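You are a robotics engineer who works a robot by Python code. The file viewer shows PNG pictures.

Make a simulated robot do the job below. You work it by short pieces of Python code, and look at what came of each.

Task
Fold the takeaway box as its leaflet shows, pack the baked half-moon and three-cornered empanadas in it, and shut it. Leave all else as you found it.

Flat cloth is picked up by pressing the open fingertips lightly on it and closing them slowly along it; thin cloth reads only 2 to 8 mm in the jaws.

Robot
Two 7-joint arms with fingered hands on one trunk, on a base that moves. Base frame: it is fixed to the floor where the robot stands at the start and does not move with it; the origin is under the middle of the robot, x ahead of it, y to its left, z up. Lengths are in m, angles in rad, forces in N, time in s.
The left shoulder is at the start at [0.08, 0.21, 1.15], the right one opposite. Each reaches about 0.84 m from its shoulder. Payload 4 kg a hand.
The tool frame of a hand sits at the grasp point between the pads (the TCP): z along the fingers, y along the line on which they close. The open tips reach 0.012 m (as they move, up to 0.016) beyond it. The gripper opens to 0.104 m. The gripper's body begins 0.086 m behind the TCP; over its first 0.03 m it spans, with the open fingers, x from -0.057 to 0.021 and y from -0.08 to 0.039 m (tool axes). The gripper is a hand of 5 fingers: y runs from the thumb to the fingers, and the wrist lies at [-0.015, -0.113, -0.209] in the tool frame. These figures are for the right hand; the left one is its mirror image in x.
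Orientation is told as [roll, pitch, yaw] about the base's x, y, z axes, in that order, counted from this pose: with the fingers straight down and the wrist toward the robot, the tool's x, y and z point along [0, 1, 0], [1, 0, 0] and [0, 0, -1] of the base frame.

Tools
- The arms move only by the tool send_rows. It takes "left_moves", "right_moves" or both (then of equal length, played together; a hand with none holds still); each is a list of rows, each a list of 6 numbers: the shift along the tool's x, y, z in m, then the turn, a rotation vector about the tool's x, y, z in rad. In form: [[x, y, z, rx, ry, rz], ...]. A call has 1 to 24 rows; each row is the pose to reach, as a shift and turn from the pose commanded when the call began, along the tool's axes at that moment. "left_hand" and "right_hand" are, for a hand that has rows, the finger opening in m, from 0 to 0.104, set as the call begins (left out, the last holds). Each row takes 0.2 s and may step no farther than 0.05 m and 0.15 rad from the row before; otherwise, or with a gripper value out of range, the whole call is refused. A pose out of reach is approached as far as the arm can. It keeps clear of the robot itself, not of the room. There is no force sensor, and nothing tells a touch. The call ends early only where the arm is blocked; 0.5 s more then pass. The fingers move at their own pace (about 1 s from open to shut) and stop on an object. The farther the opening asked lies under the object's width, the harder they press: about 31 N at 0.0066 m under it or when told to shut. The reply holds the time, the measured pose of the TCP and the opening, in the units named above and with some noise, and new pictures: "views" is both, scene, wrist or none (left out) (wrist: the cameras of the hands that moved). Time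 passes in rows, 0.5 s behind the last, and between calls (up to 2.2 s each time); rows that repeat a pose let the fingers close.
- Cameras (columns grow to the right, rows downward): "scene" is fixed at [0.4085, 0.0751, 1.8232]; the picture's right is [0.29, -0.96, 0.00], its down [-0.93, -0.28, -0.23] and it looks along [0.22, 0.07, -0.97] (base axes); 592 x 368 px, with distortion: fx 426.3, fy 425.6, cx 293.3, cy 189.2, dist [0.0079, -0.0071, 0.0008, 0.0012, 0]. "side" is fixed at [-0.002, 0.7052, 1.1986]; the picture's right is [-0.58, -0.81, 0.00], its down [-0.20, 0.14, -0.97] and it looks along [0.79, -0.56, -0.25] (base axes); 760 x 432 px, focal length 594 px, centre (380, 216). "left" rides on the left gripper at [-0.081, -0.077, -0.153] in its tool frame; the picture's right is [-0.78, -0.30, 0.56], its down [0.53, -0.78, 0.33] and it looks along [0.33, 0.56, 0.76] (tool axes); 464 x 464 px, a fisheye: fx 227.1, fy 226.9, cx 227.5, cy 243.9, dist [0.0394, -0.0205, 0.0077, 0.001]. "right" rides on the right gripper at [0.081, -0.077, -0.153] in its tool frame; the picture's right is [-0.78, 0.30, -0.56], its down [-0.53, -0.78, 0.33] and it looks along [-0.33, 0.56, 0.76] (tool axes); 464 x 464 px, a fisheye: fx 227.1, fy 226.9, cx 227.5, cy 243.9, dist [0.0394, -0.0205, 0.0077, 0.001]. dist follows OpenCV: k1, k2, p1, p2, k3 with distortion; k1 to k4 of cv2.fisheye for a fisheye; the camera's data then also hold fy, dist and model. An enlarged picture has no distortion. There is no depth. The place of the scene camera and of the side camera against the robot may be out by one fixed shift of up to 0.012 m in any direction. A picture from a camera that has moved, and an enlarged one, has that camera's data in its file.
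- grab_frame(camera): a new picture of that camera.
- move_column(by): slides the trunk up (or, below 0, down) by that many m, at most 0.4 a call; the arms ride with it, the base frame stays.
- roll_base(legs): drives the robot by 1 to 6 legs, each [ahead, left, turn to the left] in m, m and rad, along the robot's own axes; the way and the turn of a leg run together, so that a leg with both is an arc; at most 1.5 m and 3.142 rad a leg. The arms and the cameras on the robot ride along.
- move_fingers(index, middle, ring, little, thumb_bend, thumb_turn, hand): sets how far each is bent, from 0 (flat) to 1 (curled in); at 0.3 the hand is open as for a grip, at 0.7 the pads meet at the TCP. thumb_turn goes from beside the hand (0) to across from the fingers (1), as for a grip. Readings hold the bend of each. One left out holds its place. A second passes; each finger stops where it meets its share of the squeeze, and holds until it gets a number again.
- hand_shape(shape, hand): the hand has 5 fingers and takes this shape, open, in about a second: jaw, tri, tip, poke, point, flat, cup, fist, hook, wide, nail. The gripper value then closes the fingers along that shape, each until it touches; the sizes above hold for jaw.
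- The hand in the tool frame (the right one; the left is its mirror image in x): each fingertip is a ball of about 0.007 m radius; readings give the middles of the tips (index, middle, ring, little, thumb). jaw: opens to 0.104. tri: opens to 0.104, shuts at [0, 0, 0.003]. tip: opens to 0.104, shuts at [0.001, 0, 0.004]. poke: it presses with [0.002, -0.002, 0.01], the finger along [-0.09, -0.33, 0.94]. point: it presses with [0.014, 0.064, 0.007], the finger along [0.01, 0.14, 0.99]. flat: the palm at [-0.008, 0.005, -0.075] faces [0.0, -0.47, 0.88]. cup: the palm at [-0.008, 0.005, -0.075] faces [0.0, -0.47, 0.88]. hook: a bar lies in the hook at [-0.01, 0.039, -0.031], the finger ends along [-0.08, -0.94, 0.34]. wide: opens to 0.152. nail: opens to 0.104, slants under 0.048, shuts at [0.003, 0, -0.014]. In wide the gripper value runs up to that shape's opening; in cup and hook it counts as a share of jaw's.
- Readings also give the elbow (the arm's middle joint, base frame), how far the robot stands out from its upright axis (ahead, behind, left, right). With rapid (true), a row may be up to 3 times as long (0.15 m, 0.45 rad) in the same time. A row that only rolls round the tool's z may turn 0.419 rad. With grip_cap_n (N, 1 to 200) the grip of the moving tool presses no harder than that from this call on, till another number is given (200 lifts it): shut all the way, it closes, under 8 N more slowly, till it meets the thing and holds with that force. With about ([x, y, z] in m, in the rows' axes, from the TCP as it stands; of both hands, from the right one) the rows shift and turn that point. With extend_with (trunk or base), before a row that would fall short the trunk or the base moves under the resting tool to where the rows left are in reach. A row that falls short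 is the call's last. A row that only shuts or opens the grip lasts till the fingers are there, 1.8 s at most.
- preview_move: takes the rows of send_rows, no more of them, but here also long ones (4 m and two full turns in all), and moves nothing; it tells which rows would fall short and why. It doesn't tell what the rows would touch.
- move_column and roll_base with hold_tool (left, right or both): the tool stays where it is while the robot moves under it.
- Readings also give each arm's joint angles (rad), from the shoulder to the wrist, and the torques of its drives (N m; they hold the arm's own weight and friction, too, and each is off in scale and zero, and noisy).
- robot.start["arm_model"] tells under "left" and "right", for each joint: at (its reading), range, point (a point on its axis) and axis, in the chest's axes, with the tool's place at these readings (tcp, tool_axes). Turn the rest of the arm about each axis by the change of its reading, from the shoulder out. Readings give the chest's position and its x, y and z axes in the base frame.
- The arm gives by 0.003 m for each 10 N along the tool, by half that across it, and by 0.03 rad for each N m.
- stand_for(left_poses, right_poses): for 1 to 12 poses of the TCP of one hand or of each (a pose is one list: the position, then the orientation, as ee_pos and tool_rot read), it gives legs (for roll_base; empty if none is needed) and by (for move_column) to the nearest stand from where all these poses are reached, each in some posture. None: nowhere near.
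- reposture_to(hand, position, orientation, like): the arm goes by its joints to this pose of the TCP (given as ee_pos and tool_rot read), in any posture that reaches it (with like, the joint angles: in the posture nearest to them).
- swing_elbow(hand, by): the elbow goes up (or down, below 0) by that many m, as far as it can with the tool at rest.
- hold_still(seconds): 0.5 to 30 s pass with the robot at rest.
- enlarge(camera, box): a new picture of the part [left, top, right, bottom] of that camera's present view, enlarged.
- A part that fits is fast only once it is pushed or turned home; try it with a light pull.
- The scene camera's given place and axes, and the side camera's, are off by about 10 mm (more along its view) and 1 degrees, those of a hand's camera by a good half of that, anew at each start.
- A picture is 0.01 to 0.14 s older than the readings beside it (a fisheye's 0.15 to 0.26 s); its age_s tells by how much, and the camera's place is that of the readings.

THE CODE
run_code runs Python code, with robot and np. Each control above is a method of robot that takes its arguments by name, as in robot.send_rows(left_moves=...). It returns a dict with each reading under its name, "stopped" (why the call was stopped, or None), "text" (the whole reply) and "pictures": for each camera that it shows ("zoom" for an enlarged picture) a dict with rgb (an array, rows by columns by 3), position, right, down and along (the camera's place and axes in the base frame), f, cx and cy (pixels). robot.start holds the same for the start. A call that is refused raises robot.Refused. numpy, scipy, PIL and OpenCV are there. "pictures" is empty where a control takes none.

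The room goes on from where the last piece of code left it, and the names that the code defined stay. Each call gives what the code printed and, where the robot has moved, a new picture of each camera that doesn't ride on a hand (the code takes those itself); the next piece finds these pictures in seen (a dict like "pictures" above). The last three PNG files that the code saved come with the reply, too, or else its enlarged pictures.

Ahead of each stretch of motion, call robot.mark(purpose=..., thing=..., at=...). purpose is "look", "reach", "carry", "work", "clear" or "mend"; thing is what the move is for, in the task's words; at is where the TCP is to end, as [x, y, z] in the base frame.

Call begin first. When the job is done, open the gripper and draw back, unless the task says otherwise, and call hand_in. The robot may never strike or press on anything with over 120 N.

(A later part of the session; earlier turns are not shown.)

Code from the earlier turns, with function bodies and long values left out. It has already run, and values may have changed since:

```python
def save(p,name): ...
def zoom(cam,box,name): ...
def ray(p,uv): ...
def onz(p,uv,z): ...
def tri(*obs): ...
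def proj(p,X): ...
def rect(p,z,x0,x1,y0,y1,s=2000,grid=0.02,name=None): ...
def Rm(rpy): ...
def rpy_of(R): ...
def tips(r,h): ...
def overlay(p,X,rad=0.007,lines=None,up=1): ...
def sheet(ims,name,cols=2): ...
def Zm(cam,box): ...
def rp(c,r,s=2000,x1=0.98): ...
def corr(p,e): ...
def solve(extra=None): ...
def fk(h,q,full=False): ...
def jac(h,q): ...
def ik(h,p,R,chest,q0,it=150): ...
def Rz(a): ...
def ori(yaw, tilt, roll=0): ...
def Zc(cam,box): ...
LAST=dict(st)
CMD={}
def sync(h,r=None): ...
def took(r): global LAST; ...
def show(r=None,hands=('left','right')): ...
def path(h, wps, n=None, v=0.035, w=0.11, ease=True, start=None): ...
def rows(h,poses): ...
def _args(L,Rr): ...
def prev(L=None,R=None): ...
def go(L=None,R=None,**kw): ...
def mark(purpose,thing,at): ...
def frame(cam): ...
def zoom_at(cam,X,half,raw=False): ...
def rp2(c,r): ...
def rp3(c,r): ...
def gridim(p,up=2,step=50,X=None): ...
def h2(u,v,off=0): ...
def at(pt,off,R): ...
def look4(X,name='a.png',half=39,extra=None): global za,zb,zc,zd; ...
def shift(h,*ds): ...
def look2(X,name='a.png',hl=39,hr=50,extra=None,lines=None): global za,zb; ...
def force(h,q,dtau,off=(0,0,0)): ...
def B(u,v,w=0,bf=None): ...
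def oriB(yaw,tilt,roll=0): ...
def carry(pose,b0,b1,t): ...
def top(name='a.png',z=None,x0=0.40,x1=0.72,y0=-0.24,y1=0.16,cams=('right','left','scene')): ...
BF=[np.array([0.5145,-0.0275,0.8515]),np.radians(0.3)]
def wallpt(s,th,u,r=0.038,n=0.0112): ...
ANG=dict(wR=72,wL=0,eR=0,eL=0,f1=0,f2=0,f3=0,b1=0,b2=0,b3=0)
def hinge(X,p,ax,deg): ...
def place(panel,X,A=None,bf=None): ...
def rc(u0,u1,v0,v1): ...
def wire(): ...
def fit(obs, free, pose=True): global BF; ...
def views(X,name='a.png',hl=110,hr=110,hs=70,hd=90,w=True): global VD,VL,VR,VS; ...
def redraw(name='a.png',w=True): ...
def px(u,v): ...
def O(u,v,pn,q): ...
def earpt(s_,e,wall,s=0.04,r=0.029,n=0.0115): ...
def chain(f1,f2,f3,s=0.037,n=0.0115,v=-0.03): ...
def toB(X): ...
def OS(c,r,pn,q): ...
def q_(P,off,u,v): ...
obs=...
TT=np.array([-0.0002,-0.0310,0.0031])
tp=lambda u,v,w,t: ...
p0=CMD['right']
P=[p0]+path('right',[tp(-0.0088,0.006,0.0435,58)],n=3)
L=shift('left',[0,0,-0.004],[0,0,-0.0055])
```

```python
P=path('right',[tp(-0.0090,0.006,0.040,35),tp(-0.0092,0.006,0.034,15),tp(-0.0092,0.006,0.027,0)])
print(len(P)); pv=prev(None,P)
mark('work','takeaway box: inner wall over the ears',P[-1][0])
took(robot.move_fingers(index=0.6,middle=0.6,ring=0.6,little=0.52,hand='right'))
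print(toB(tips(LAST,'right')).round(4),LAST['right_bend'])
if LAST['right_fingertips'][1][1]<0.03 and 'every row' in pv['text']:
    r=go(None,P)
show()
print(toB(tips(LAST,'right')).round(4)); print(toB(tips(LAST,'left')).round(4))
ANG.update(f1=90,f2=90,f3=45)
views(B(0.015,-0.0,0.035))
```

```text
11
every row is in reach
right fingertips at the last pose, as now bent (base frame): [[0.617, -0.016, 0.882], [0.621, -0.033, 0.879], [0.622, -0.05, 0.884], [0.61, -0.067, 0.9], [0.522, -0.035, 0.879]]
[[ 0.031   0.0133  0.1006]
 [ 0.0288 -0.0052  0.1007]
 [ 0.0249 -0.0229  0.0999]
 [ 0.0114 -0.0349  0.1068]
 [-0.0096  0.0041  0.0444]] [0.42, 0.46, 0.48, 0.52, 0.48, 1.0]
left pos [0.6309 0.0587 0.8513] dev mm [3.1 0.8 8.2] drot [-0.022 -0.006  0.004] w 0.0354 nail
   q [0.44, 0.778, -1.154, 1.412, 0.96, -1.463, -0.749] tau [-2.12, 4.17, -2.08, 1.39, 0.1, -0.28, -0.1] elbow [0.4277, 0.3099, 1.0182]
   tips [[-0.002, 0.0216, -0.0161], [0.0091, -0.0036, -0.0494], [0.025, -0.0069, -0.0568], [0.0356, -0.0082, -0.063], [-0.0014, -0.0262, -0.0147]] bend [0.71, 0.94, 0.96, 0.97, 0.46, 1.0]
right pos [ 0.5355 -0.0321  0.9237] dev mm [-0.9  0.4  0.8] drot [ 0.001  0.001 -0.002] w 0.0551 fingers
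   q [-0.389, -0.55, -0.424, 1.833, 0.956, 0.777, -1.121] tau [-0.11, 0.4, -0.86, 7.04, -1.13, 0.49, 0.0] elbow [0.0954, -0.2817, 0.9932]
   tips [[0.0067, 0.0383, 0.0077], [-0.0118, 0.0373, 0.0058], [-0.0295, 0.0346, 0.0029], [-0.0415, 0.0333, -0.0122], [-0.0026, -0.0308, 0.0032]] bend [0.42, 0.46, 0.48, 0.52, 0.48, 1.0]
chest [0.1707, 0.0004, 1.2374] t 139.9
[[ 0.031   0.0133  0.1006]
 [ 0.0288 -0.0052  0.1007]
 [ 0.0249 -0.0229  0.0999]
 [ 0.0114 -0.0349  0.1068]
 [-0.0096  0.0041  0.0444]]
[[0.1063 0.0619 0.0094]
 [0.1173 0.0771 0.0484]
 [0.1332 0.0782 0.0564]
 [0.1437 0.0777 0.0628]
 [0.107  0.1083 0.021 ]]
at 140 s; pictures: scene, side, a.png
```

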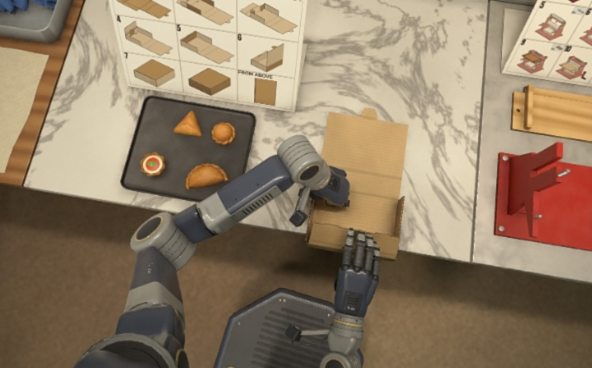

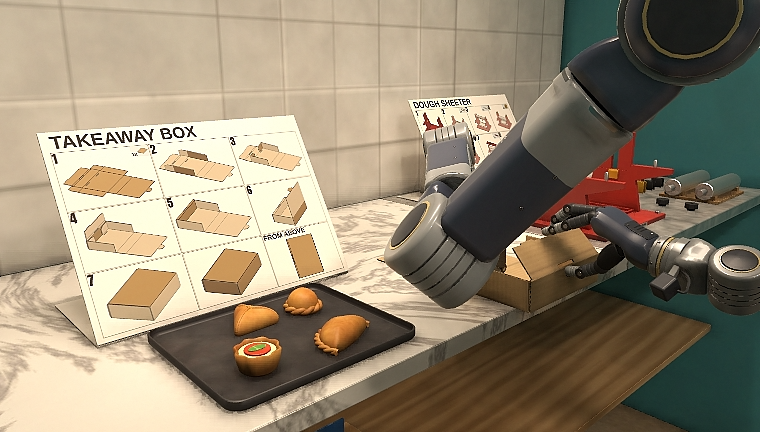

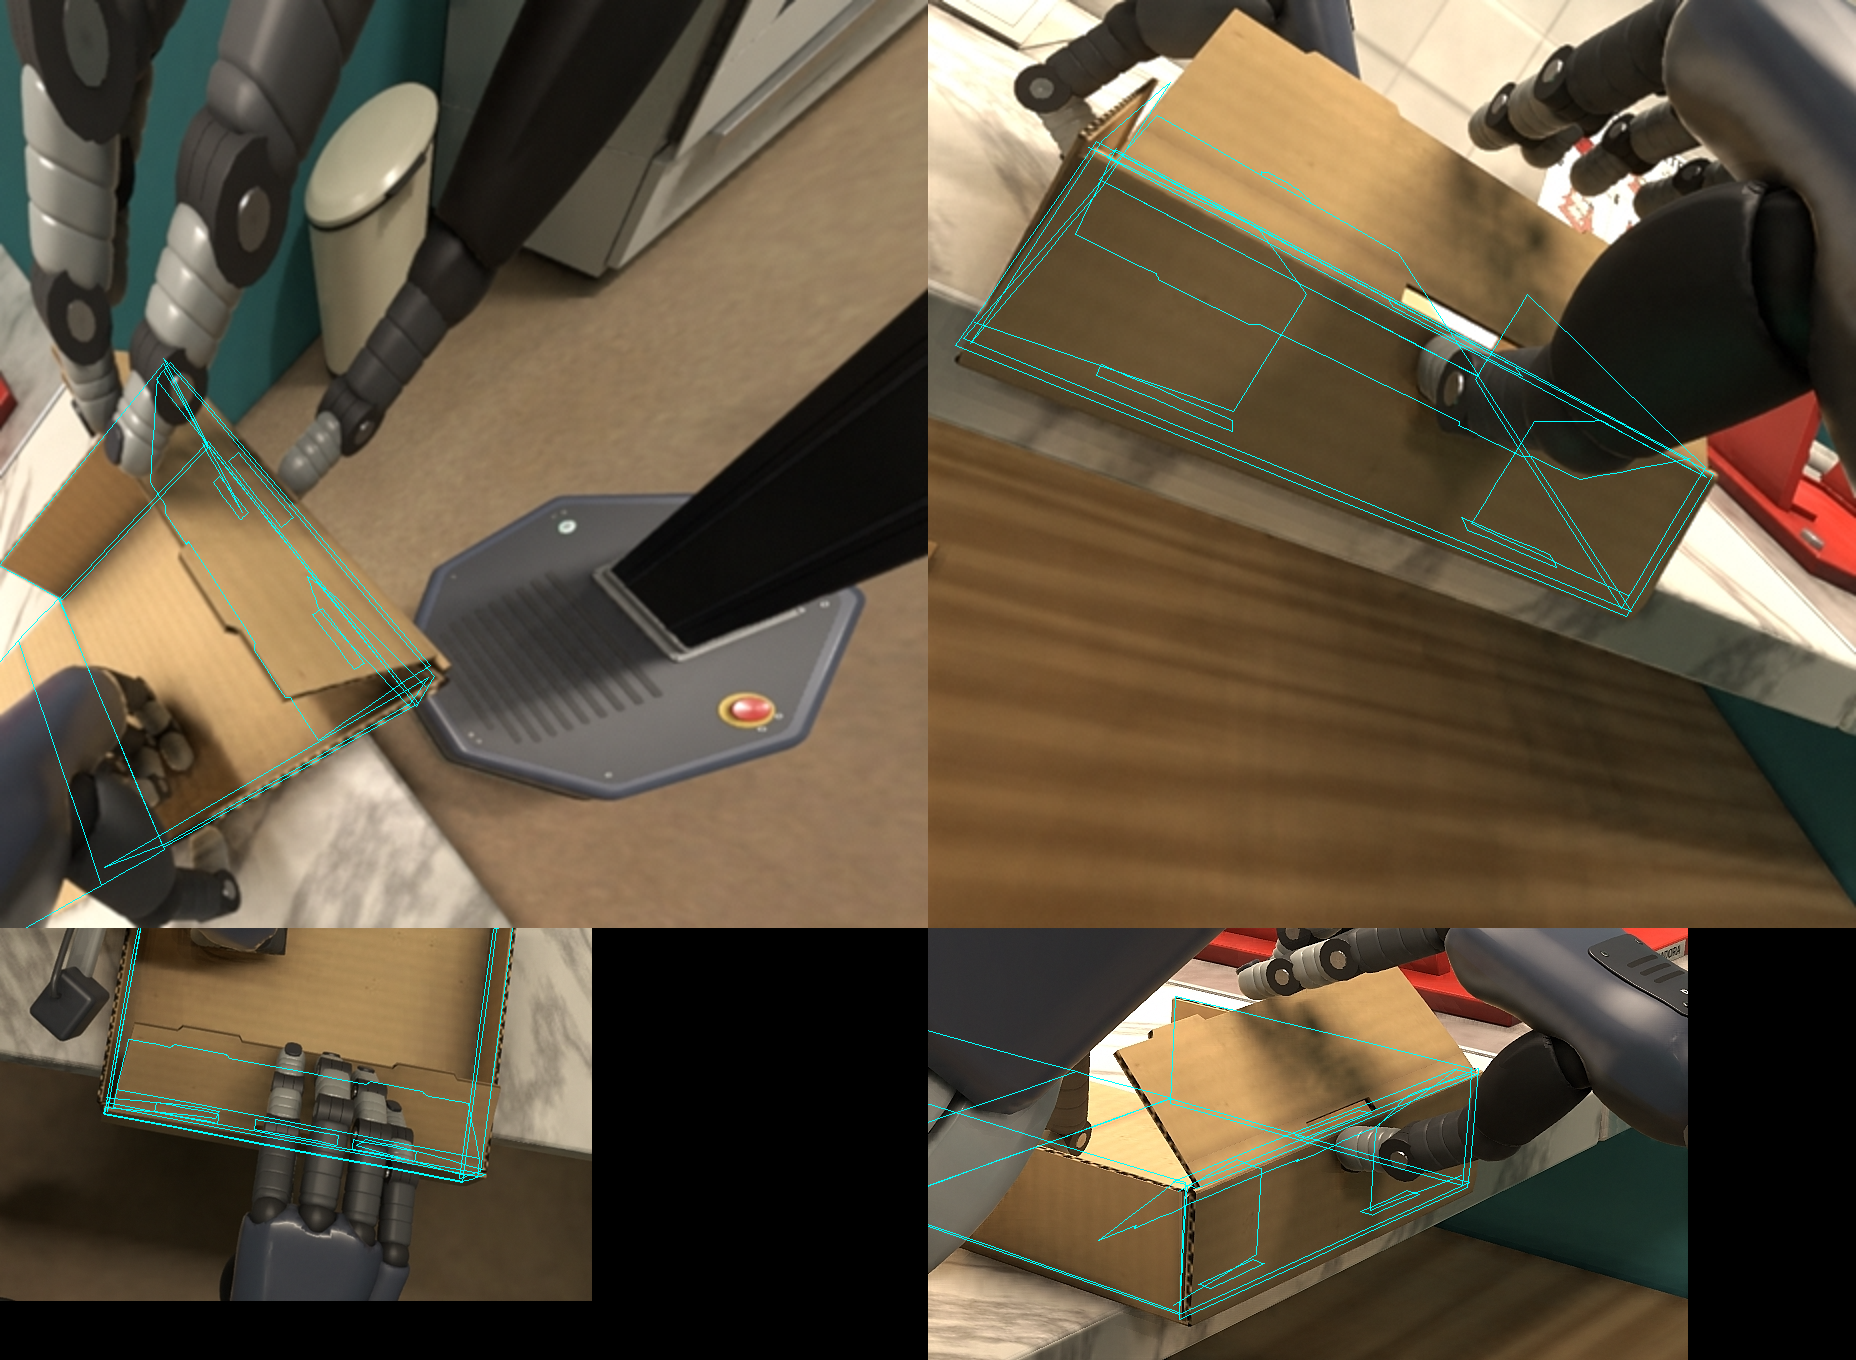

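```python
g=robot.grab_frame(camera='side'); print(g['text'][:1500])
views(B(0.015,-0.0,0.05),w=False)
```

```text
taken
at 140 s; pictures: a.png
```

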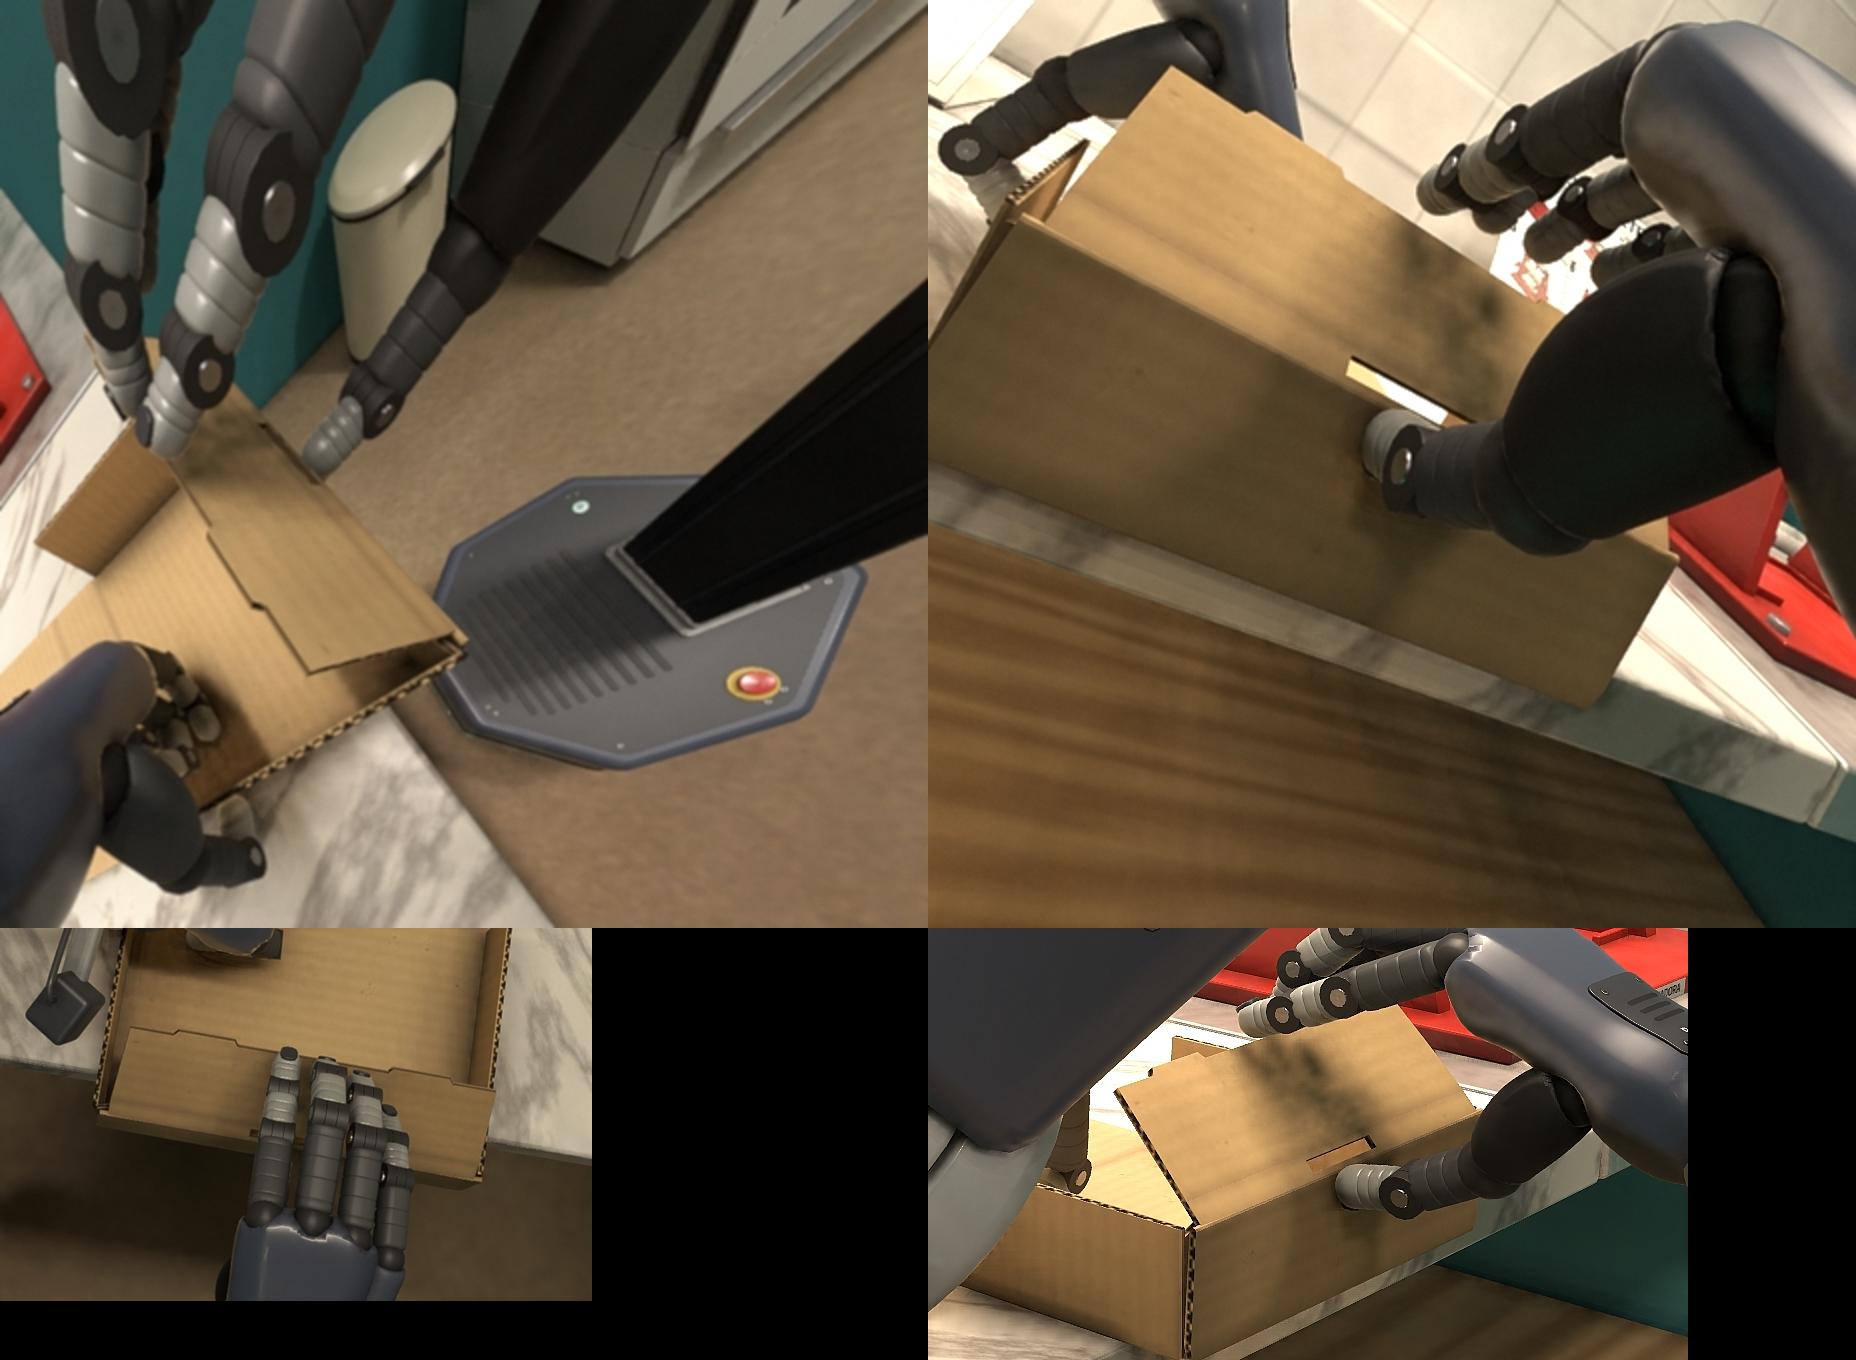

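```python
r=go(None,path('right',[tp(-0.0088,0.006,0.043,54)],n=2,ease=False))
print(toB(tips(LAST,'right')).round(4),LAST['right_bend'])
if LAST['right_fingertips'][1][1]<0.027:
    P=path('right',[tp(-0.0090,0.006,0.040,35),tp(-0.0092,0.006,0.034,15),tp(-0.0092,0.006,0.027,0)])
    r=go(None,P)
show()
print(toB(tips(LAST,'right')).round(4)); print(toB(tips(LAST,'left')).round(4))
views(B(0.015,-0.0,0.035))
```

```text
[[ 0.0339  0.0145  0.0985]
 [ 0.0194 -0.0033  0.0845]
 [ 0.0178 -0.021   0.0879]
 [ 0.0152 -0.0342  0.1049]
 [-0.0105  0.0057  0.043 ]] [0.41, 0.61, 0.6, 0.52, 0.54, 1.0]
left pos [0.631  0.0587 0.851 ] dev mm [3.2 0.8 7.9] drot [-0.022 -0.006  0.004] w 0.039 nail
   q [0.44, 0.777, -1.155, 1.41, 0.96, -1.461, -0.749] tau [-1.88, 3.93, -1.84, 1.31, 0.03, -0.26, -0.14] elbow [0.4277, 0.3099, 1.0182]
   tips [[-0.002, 0.0216, -0.0161], [0.0088, -0.0031, -0.0478], [0.0246, -0.007, -0.0552], [0.0359, -0.0084, -0.0616], [-0.0025, -0.0267, -0.0149]] bend [0.71, 0.93, 0.95, 0.96, 0.43, 1.0]
right pos [ 0.5535 -0.0296  0.8852] dev mm [0.3 1.1 3.6] drot [-0.006 -0.007 -0.003] w 0.0489 fingers
   q [0.202, 0.045, -0.899, 2.019, 2.819, 1.499, -2.604] tau [0.28, 2.67, 0.43, 3.12, -0.24, -0.52, -0.06] elbow [0.2483, -0.2236, 0.9367]
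   tips [[0.0071, 0.03, 0.0064], [-0.0109, 0.0213, 0.0051], [-0.0282, 0.0211, -0.0001], [-0.0415, 0.0333, -0.0122], [-0.0002, -0.0334, 0.0031]] bend [0.49, 0.59, 0.6, 0.52, 0.51, 1.0]
chest [0.1682, 0.0, 1.2368] t 143.3
[[ 0.0523  0.0142  0.0274]
 [ 0.0435 -0.0037  0.0288]
 [ 0.0433 -0.021   0.0341]
 [ 0.0553 -0.0342  0.0464]
 [-0.0111  0.0072  0.0304]]
[[0.1064 0.0619 0.0091]
 [0.1171 0.077  0.0464]
 [0.1329 0.0787 0.0546]
 [0.1441 0.0783 0.0612]
 [0.106  0.1087 0.0211]]
at 143 s; pictures: scene, side, a.png
```

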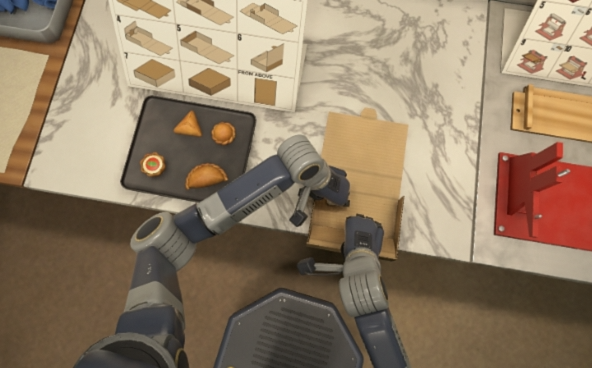

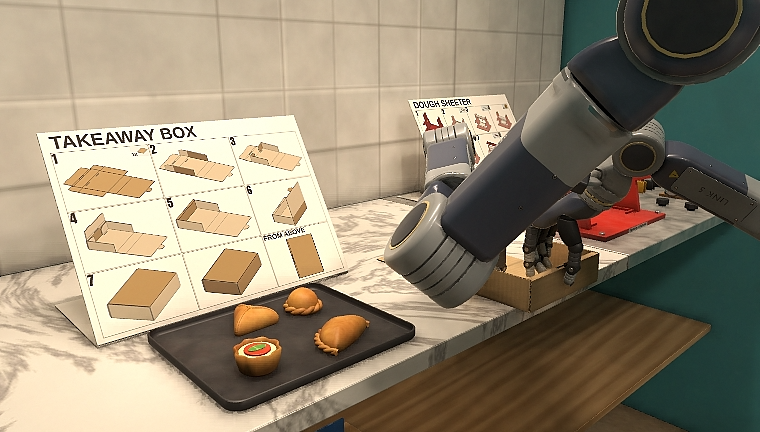

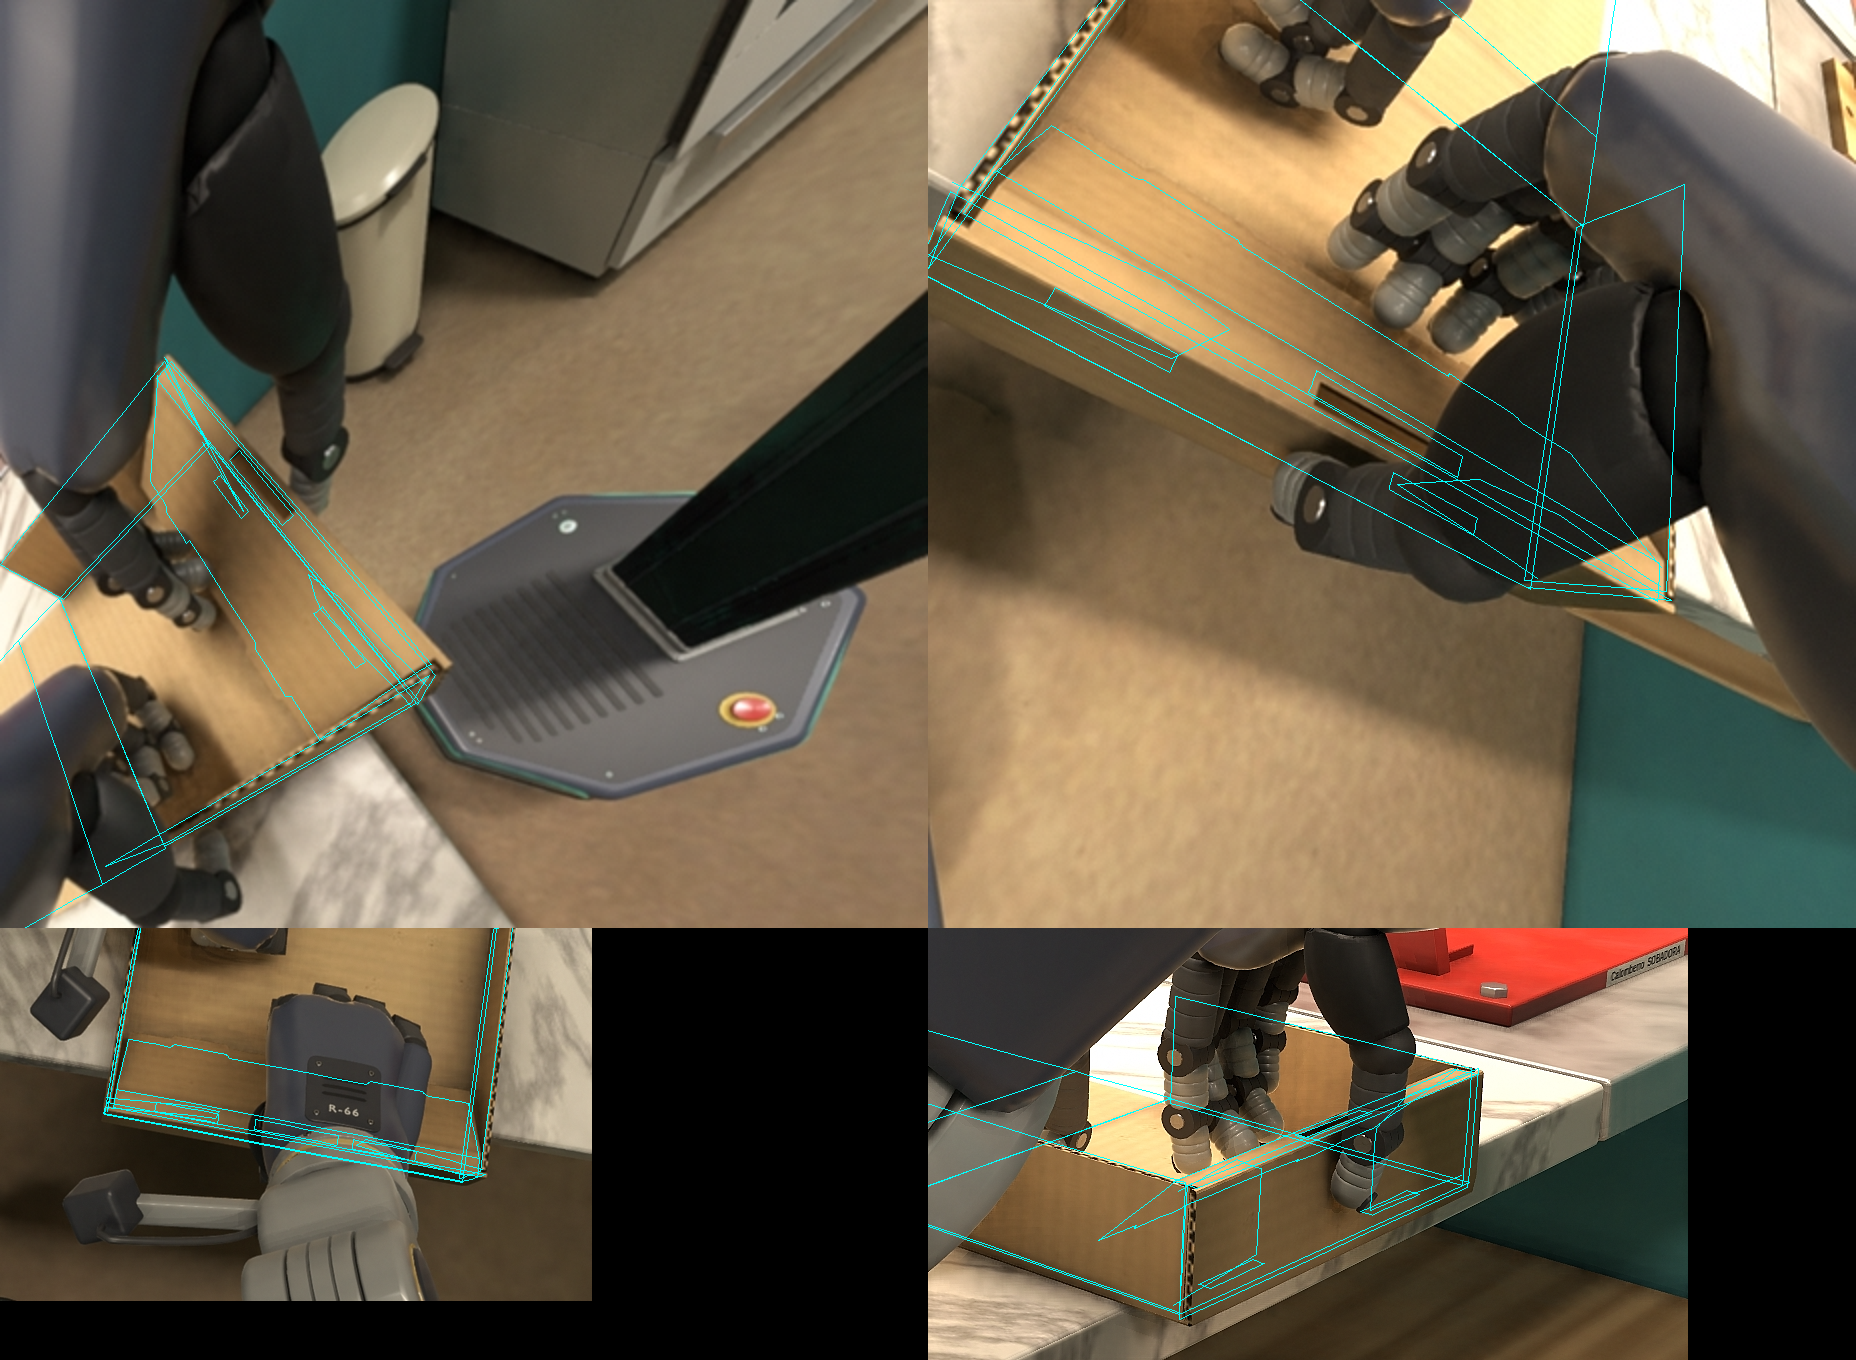

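```python
ANG.update(f1=89,f2=92,f3=35,wL=87)
views(B(0.02,0.0,0.035),hl=75,hr=140,hs=50,hd=70,w=False)
```

```text
at 143 s; pictures: a.png
```

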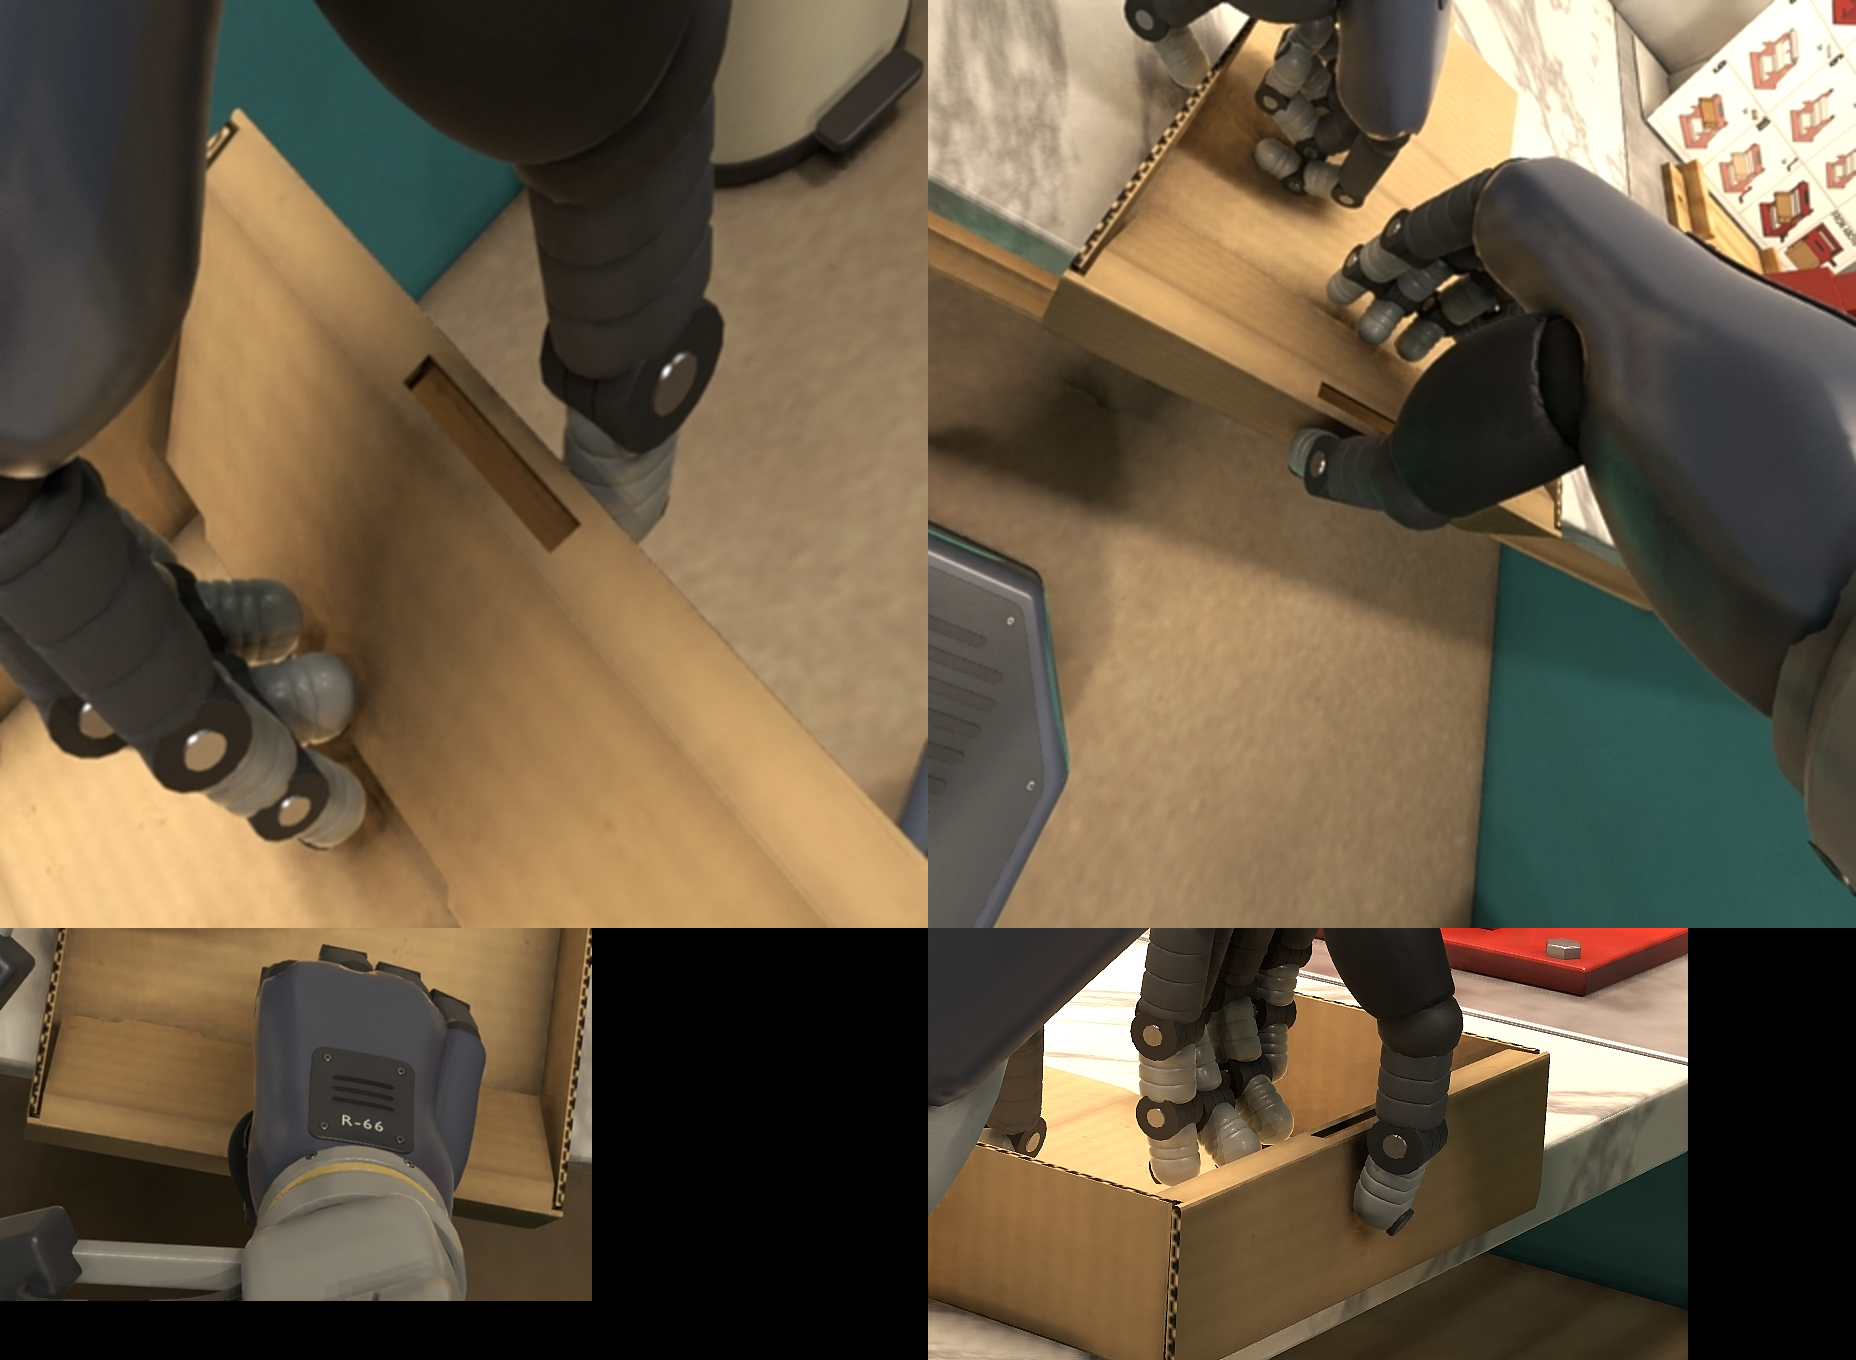

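```python
mark('work','takeaway box: inner wall out against the ears',CMD['right'][0])
took(robot.move_fingers(index=0.82,middle=0.82,ring=0.82,little=0.6,hand='right'))
show()
print(toB(tips(LAST,'right')).round(4))
ANG.update(f1=89,f2=90,f3=75,wL=87)
views(B(0.02,0.0,0.025),hl=90,hr=140,hs=50,hd=70,w=False)
```

```text
left pos [0.63   0.0611 0.8519] dev mm [2.2 3.2 8.8] drot [-0.022 -0.001  0.001] w 0.0412 nail
   q [0.442, 0.778, -1.154, 1.412, 0.962, -1.468, -0.752] tau [-3.23, 3.98, -1.98, 1.03, 0.23, 0.76, -0.1] elbow [0.4262, 0.3167, 1.0187]
   tips [[-0.0029, 0.0257, -0.0153], [0.0089, -0.0035, -0.0468], [0.025, -0.0066, -0.055], [0.0359, -0.0084, -0.0616], [-0.0021, -0.0288, -0.0153]] bend [0.69, 0.93, 0.95, 0.96, 0.42, 1.0]
right pos [ 0.556  -0.0293  0.8836] dev mm [2.8 1.4 2. ] drot [ 0.001 -0.008  0.001] w 0.0323 fingers
   q [0.208, 0.038, -0.894, 2.019, 2.824, 1.485, -2.613] tau [-0.08, 2.11, 0.26, 3.58, -0.02, 0.13, -0.07] elbow [0.2461, -0.2266, 0.9377]
   tips [[0.0069, 0.0108, 0.0049], [-0.0123, 0.0169, 0.0067], [-0.0273, 0.0021, -0.0077], [-0.0438, 0.0224, -0.0125], [-0.0005, -0.035, 0.0027]] bend [0.65, 0.6, 0.73, 0.6, 0.51, 1.0]
chest [0.1699, 0.0036, 1.2378] t 144.6
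[[ 0.0356  0.0142  0.0273]
 [ 0.0417 -0.005   0.0255]
 [ 0.0268 -0.02    0.0398]
 [ 0.0471 -0.0365  0.0448]
 [-0.0102  0.0068  0.0291]]
at 145 s; pictures: scene, side, a.png
```

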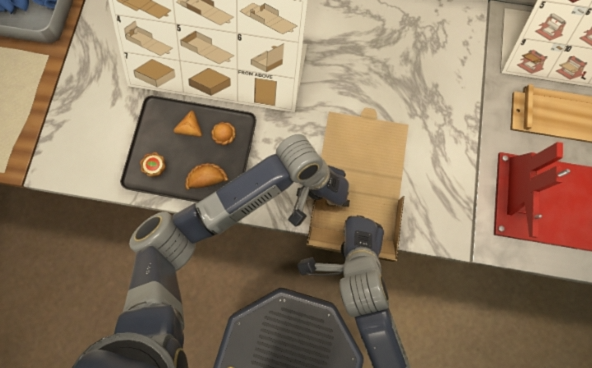

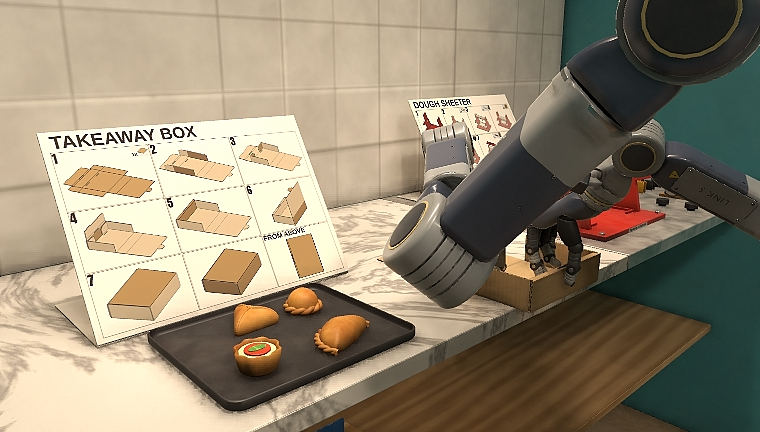

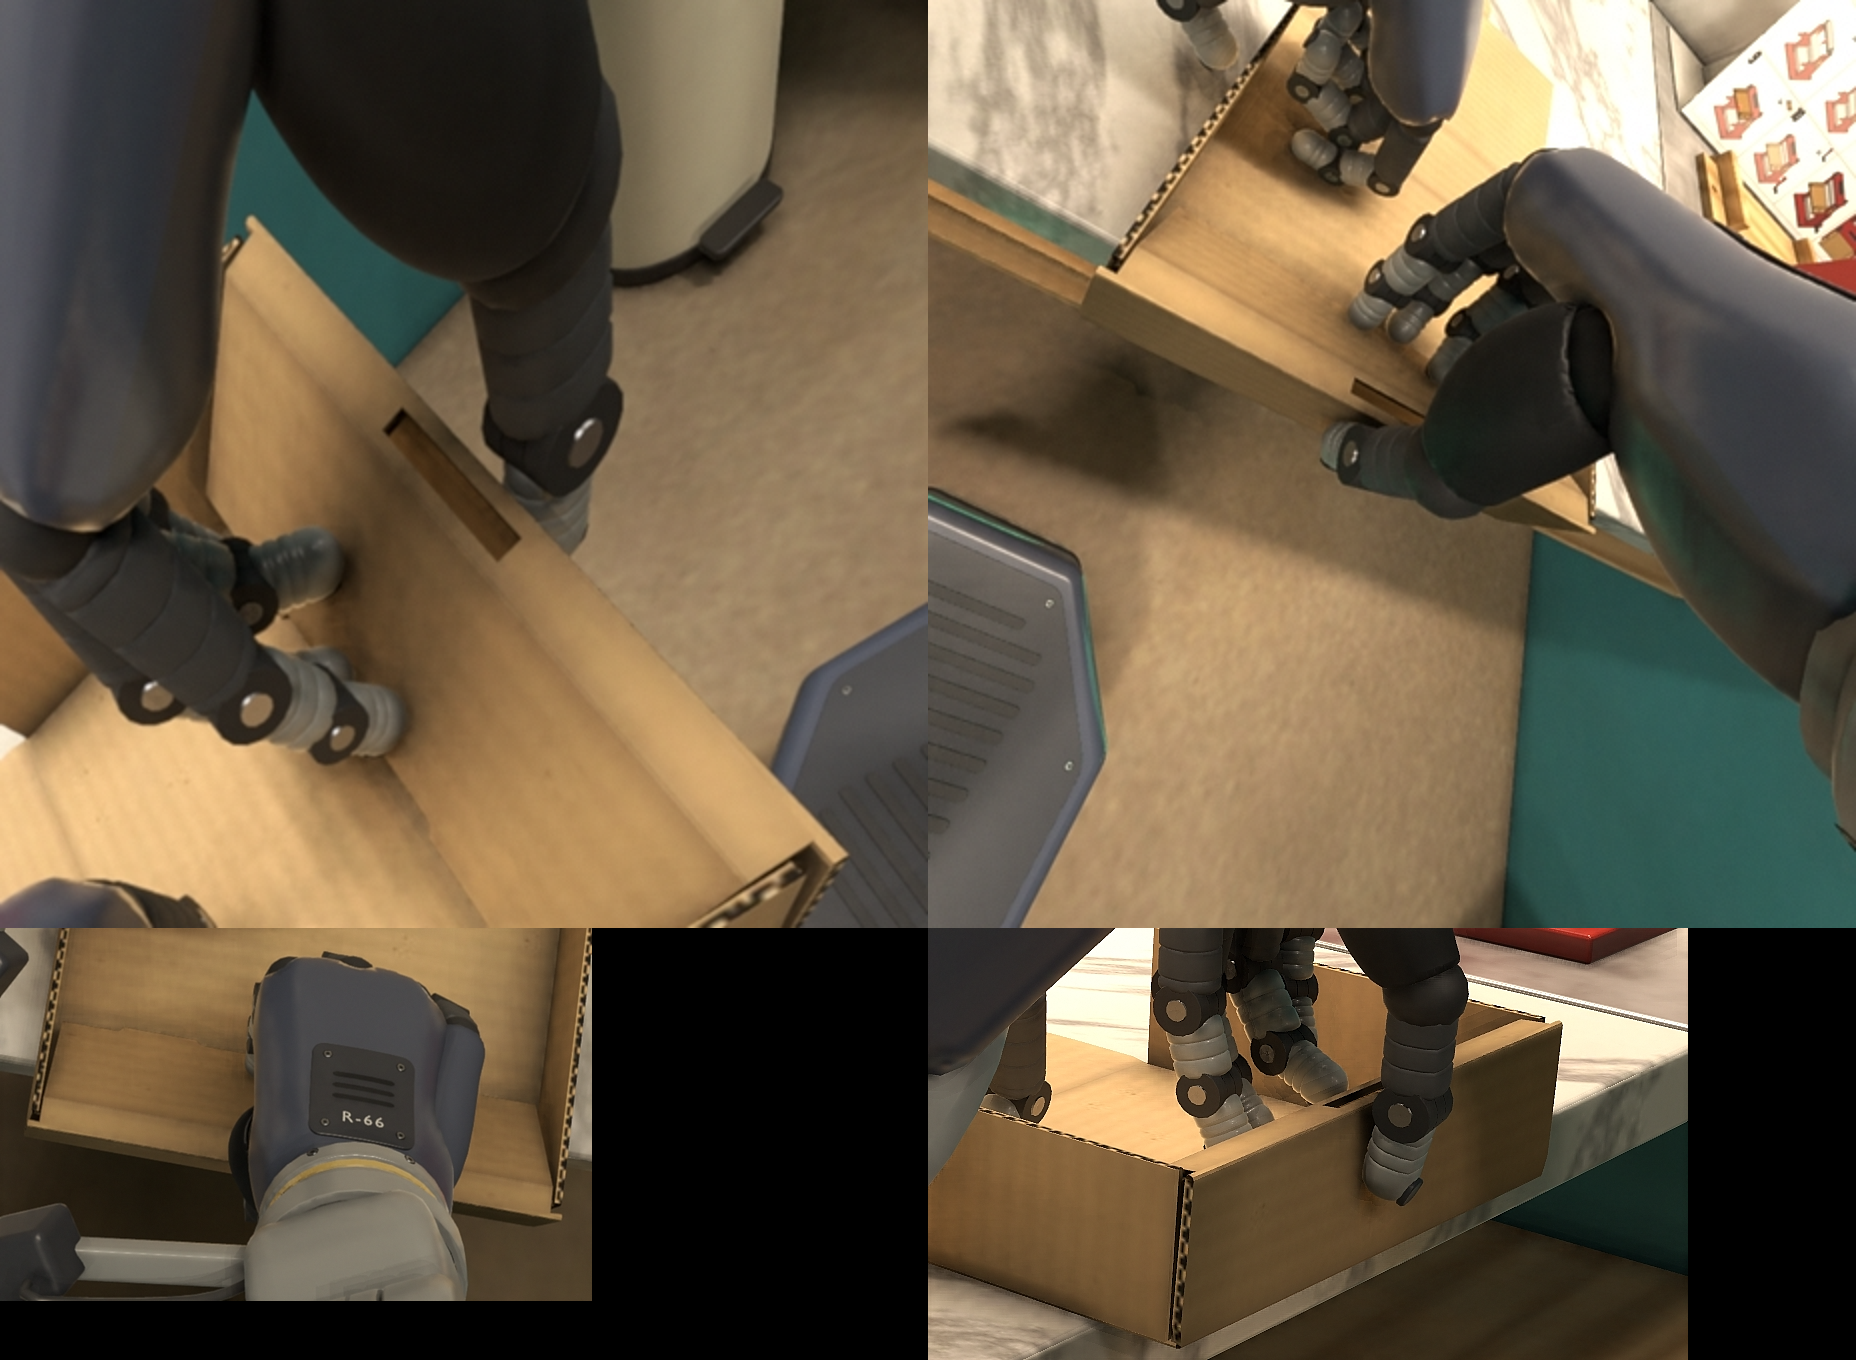

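```python
p,R=CMD['right']
P=path('right',[(p+np.array([0,0,-0.003]),oriB(0,-4))],n=2,ease=False)
r=go(None,P,grip_cap_n=35)
print(toB(tips(LAST,'right')).round(4),LAST['right_bend'])
took(robot.move_fingers(index=0.80,middle=0.80,ring=0.76,thumb_bend=0.57,hand='right'))
show()
print(toB(tips(LAST,'right')).round(4))
views(B(0.02,0.0,0.025),hl=90,hr=140,hs=50,hd=70,w=False)
```

```text
[[ 0.0318  0.0141  0.0261]
 [ 0.0395 -0.0049  0.023 ]
 [ 0.0155 -0.0169  0.0476]
 [ 0.0462 -0.0363  0.0419]
 [-0.0121  0.006   0.0285]] [0.68, 0.6, 0.78, 0.6, 0.51, 1.0]
left pos [0.6303 0.0614 0.8526] dev mm [2.5 3.5 9.5] drot [-0.024 -0.001 -0.001] w 0.0433 nail
   q [0.443, 0.78, -1.152, 1.414, 0.965, -1.471, -0.754] tau [-3.83, 3.0, -2.69, 1.04, 0.11, 1.1, -0.09] elbow [0.4262, 0.3167, 1.0187]
   tips [[-0.0004, 0.0273, -0.0142], [0.0089, -0.0035, -0.0468], [0.025, -0.0066, -0.055], [0.0359, -0.0084, -0.0616], [-0.0021, -0.0288, -0.0153]] bend [0.65, 0.93, 0.95, 0.96, 0.42, 1.0]
right pos [ 0.5539 -0.0288  0.8815] dev mm [0.7 1.9 2.9] drot [-0.    -0.006  0.003] w 0.0183 fingers
   q [-0.579, 0.077, -0.063, 1.99, 2.861, 1.553, -2.672] tau [-0.13, 4.45, 0.13, 3.77, -0.17, -0.25, -0.07] elbow [0.2544, -0.2093, 0.9369]
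   tips [[0.0059, -0.0018, -0.0014], [-0.0098, -0.0036, -0.0058], [-0.0256, -0.0046, -0.013], [-0.0438, 0.0224, -0.0125], [-0.0008, -0.0346, 0.003]] bend [0.74, 0.76, 0.77, 0.6, 0.55, 1.0]
chest [0.1695, 0.0011, 1.2374] t 147.4
[[ 0.021   0.0139  0.0315]
 [ 0.0195 -0.0018  0.036 ]
 [ 0.019  -0.0176  0.0433]
 [ 0.046  -0.0357  0.0411]
 [-0.012   0.0071  0.0292]]
at 147 s; pictures: scene, side, a.png
```

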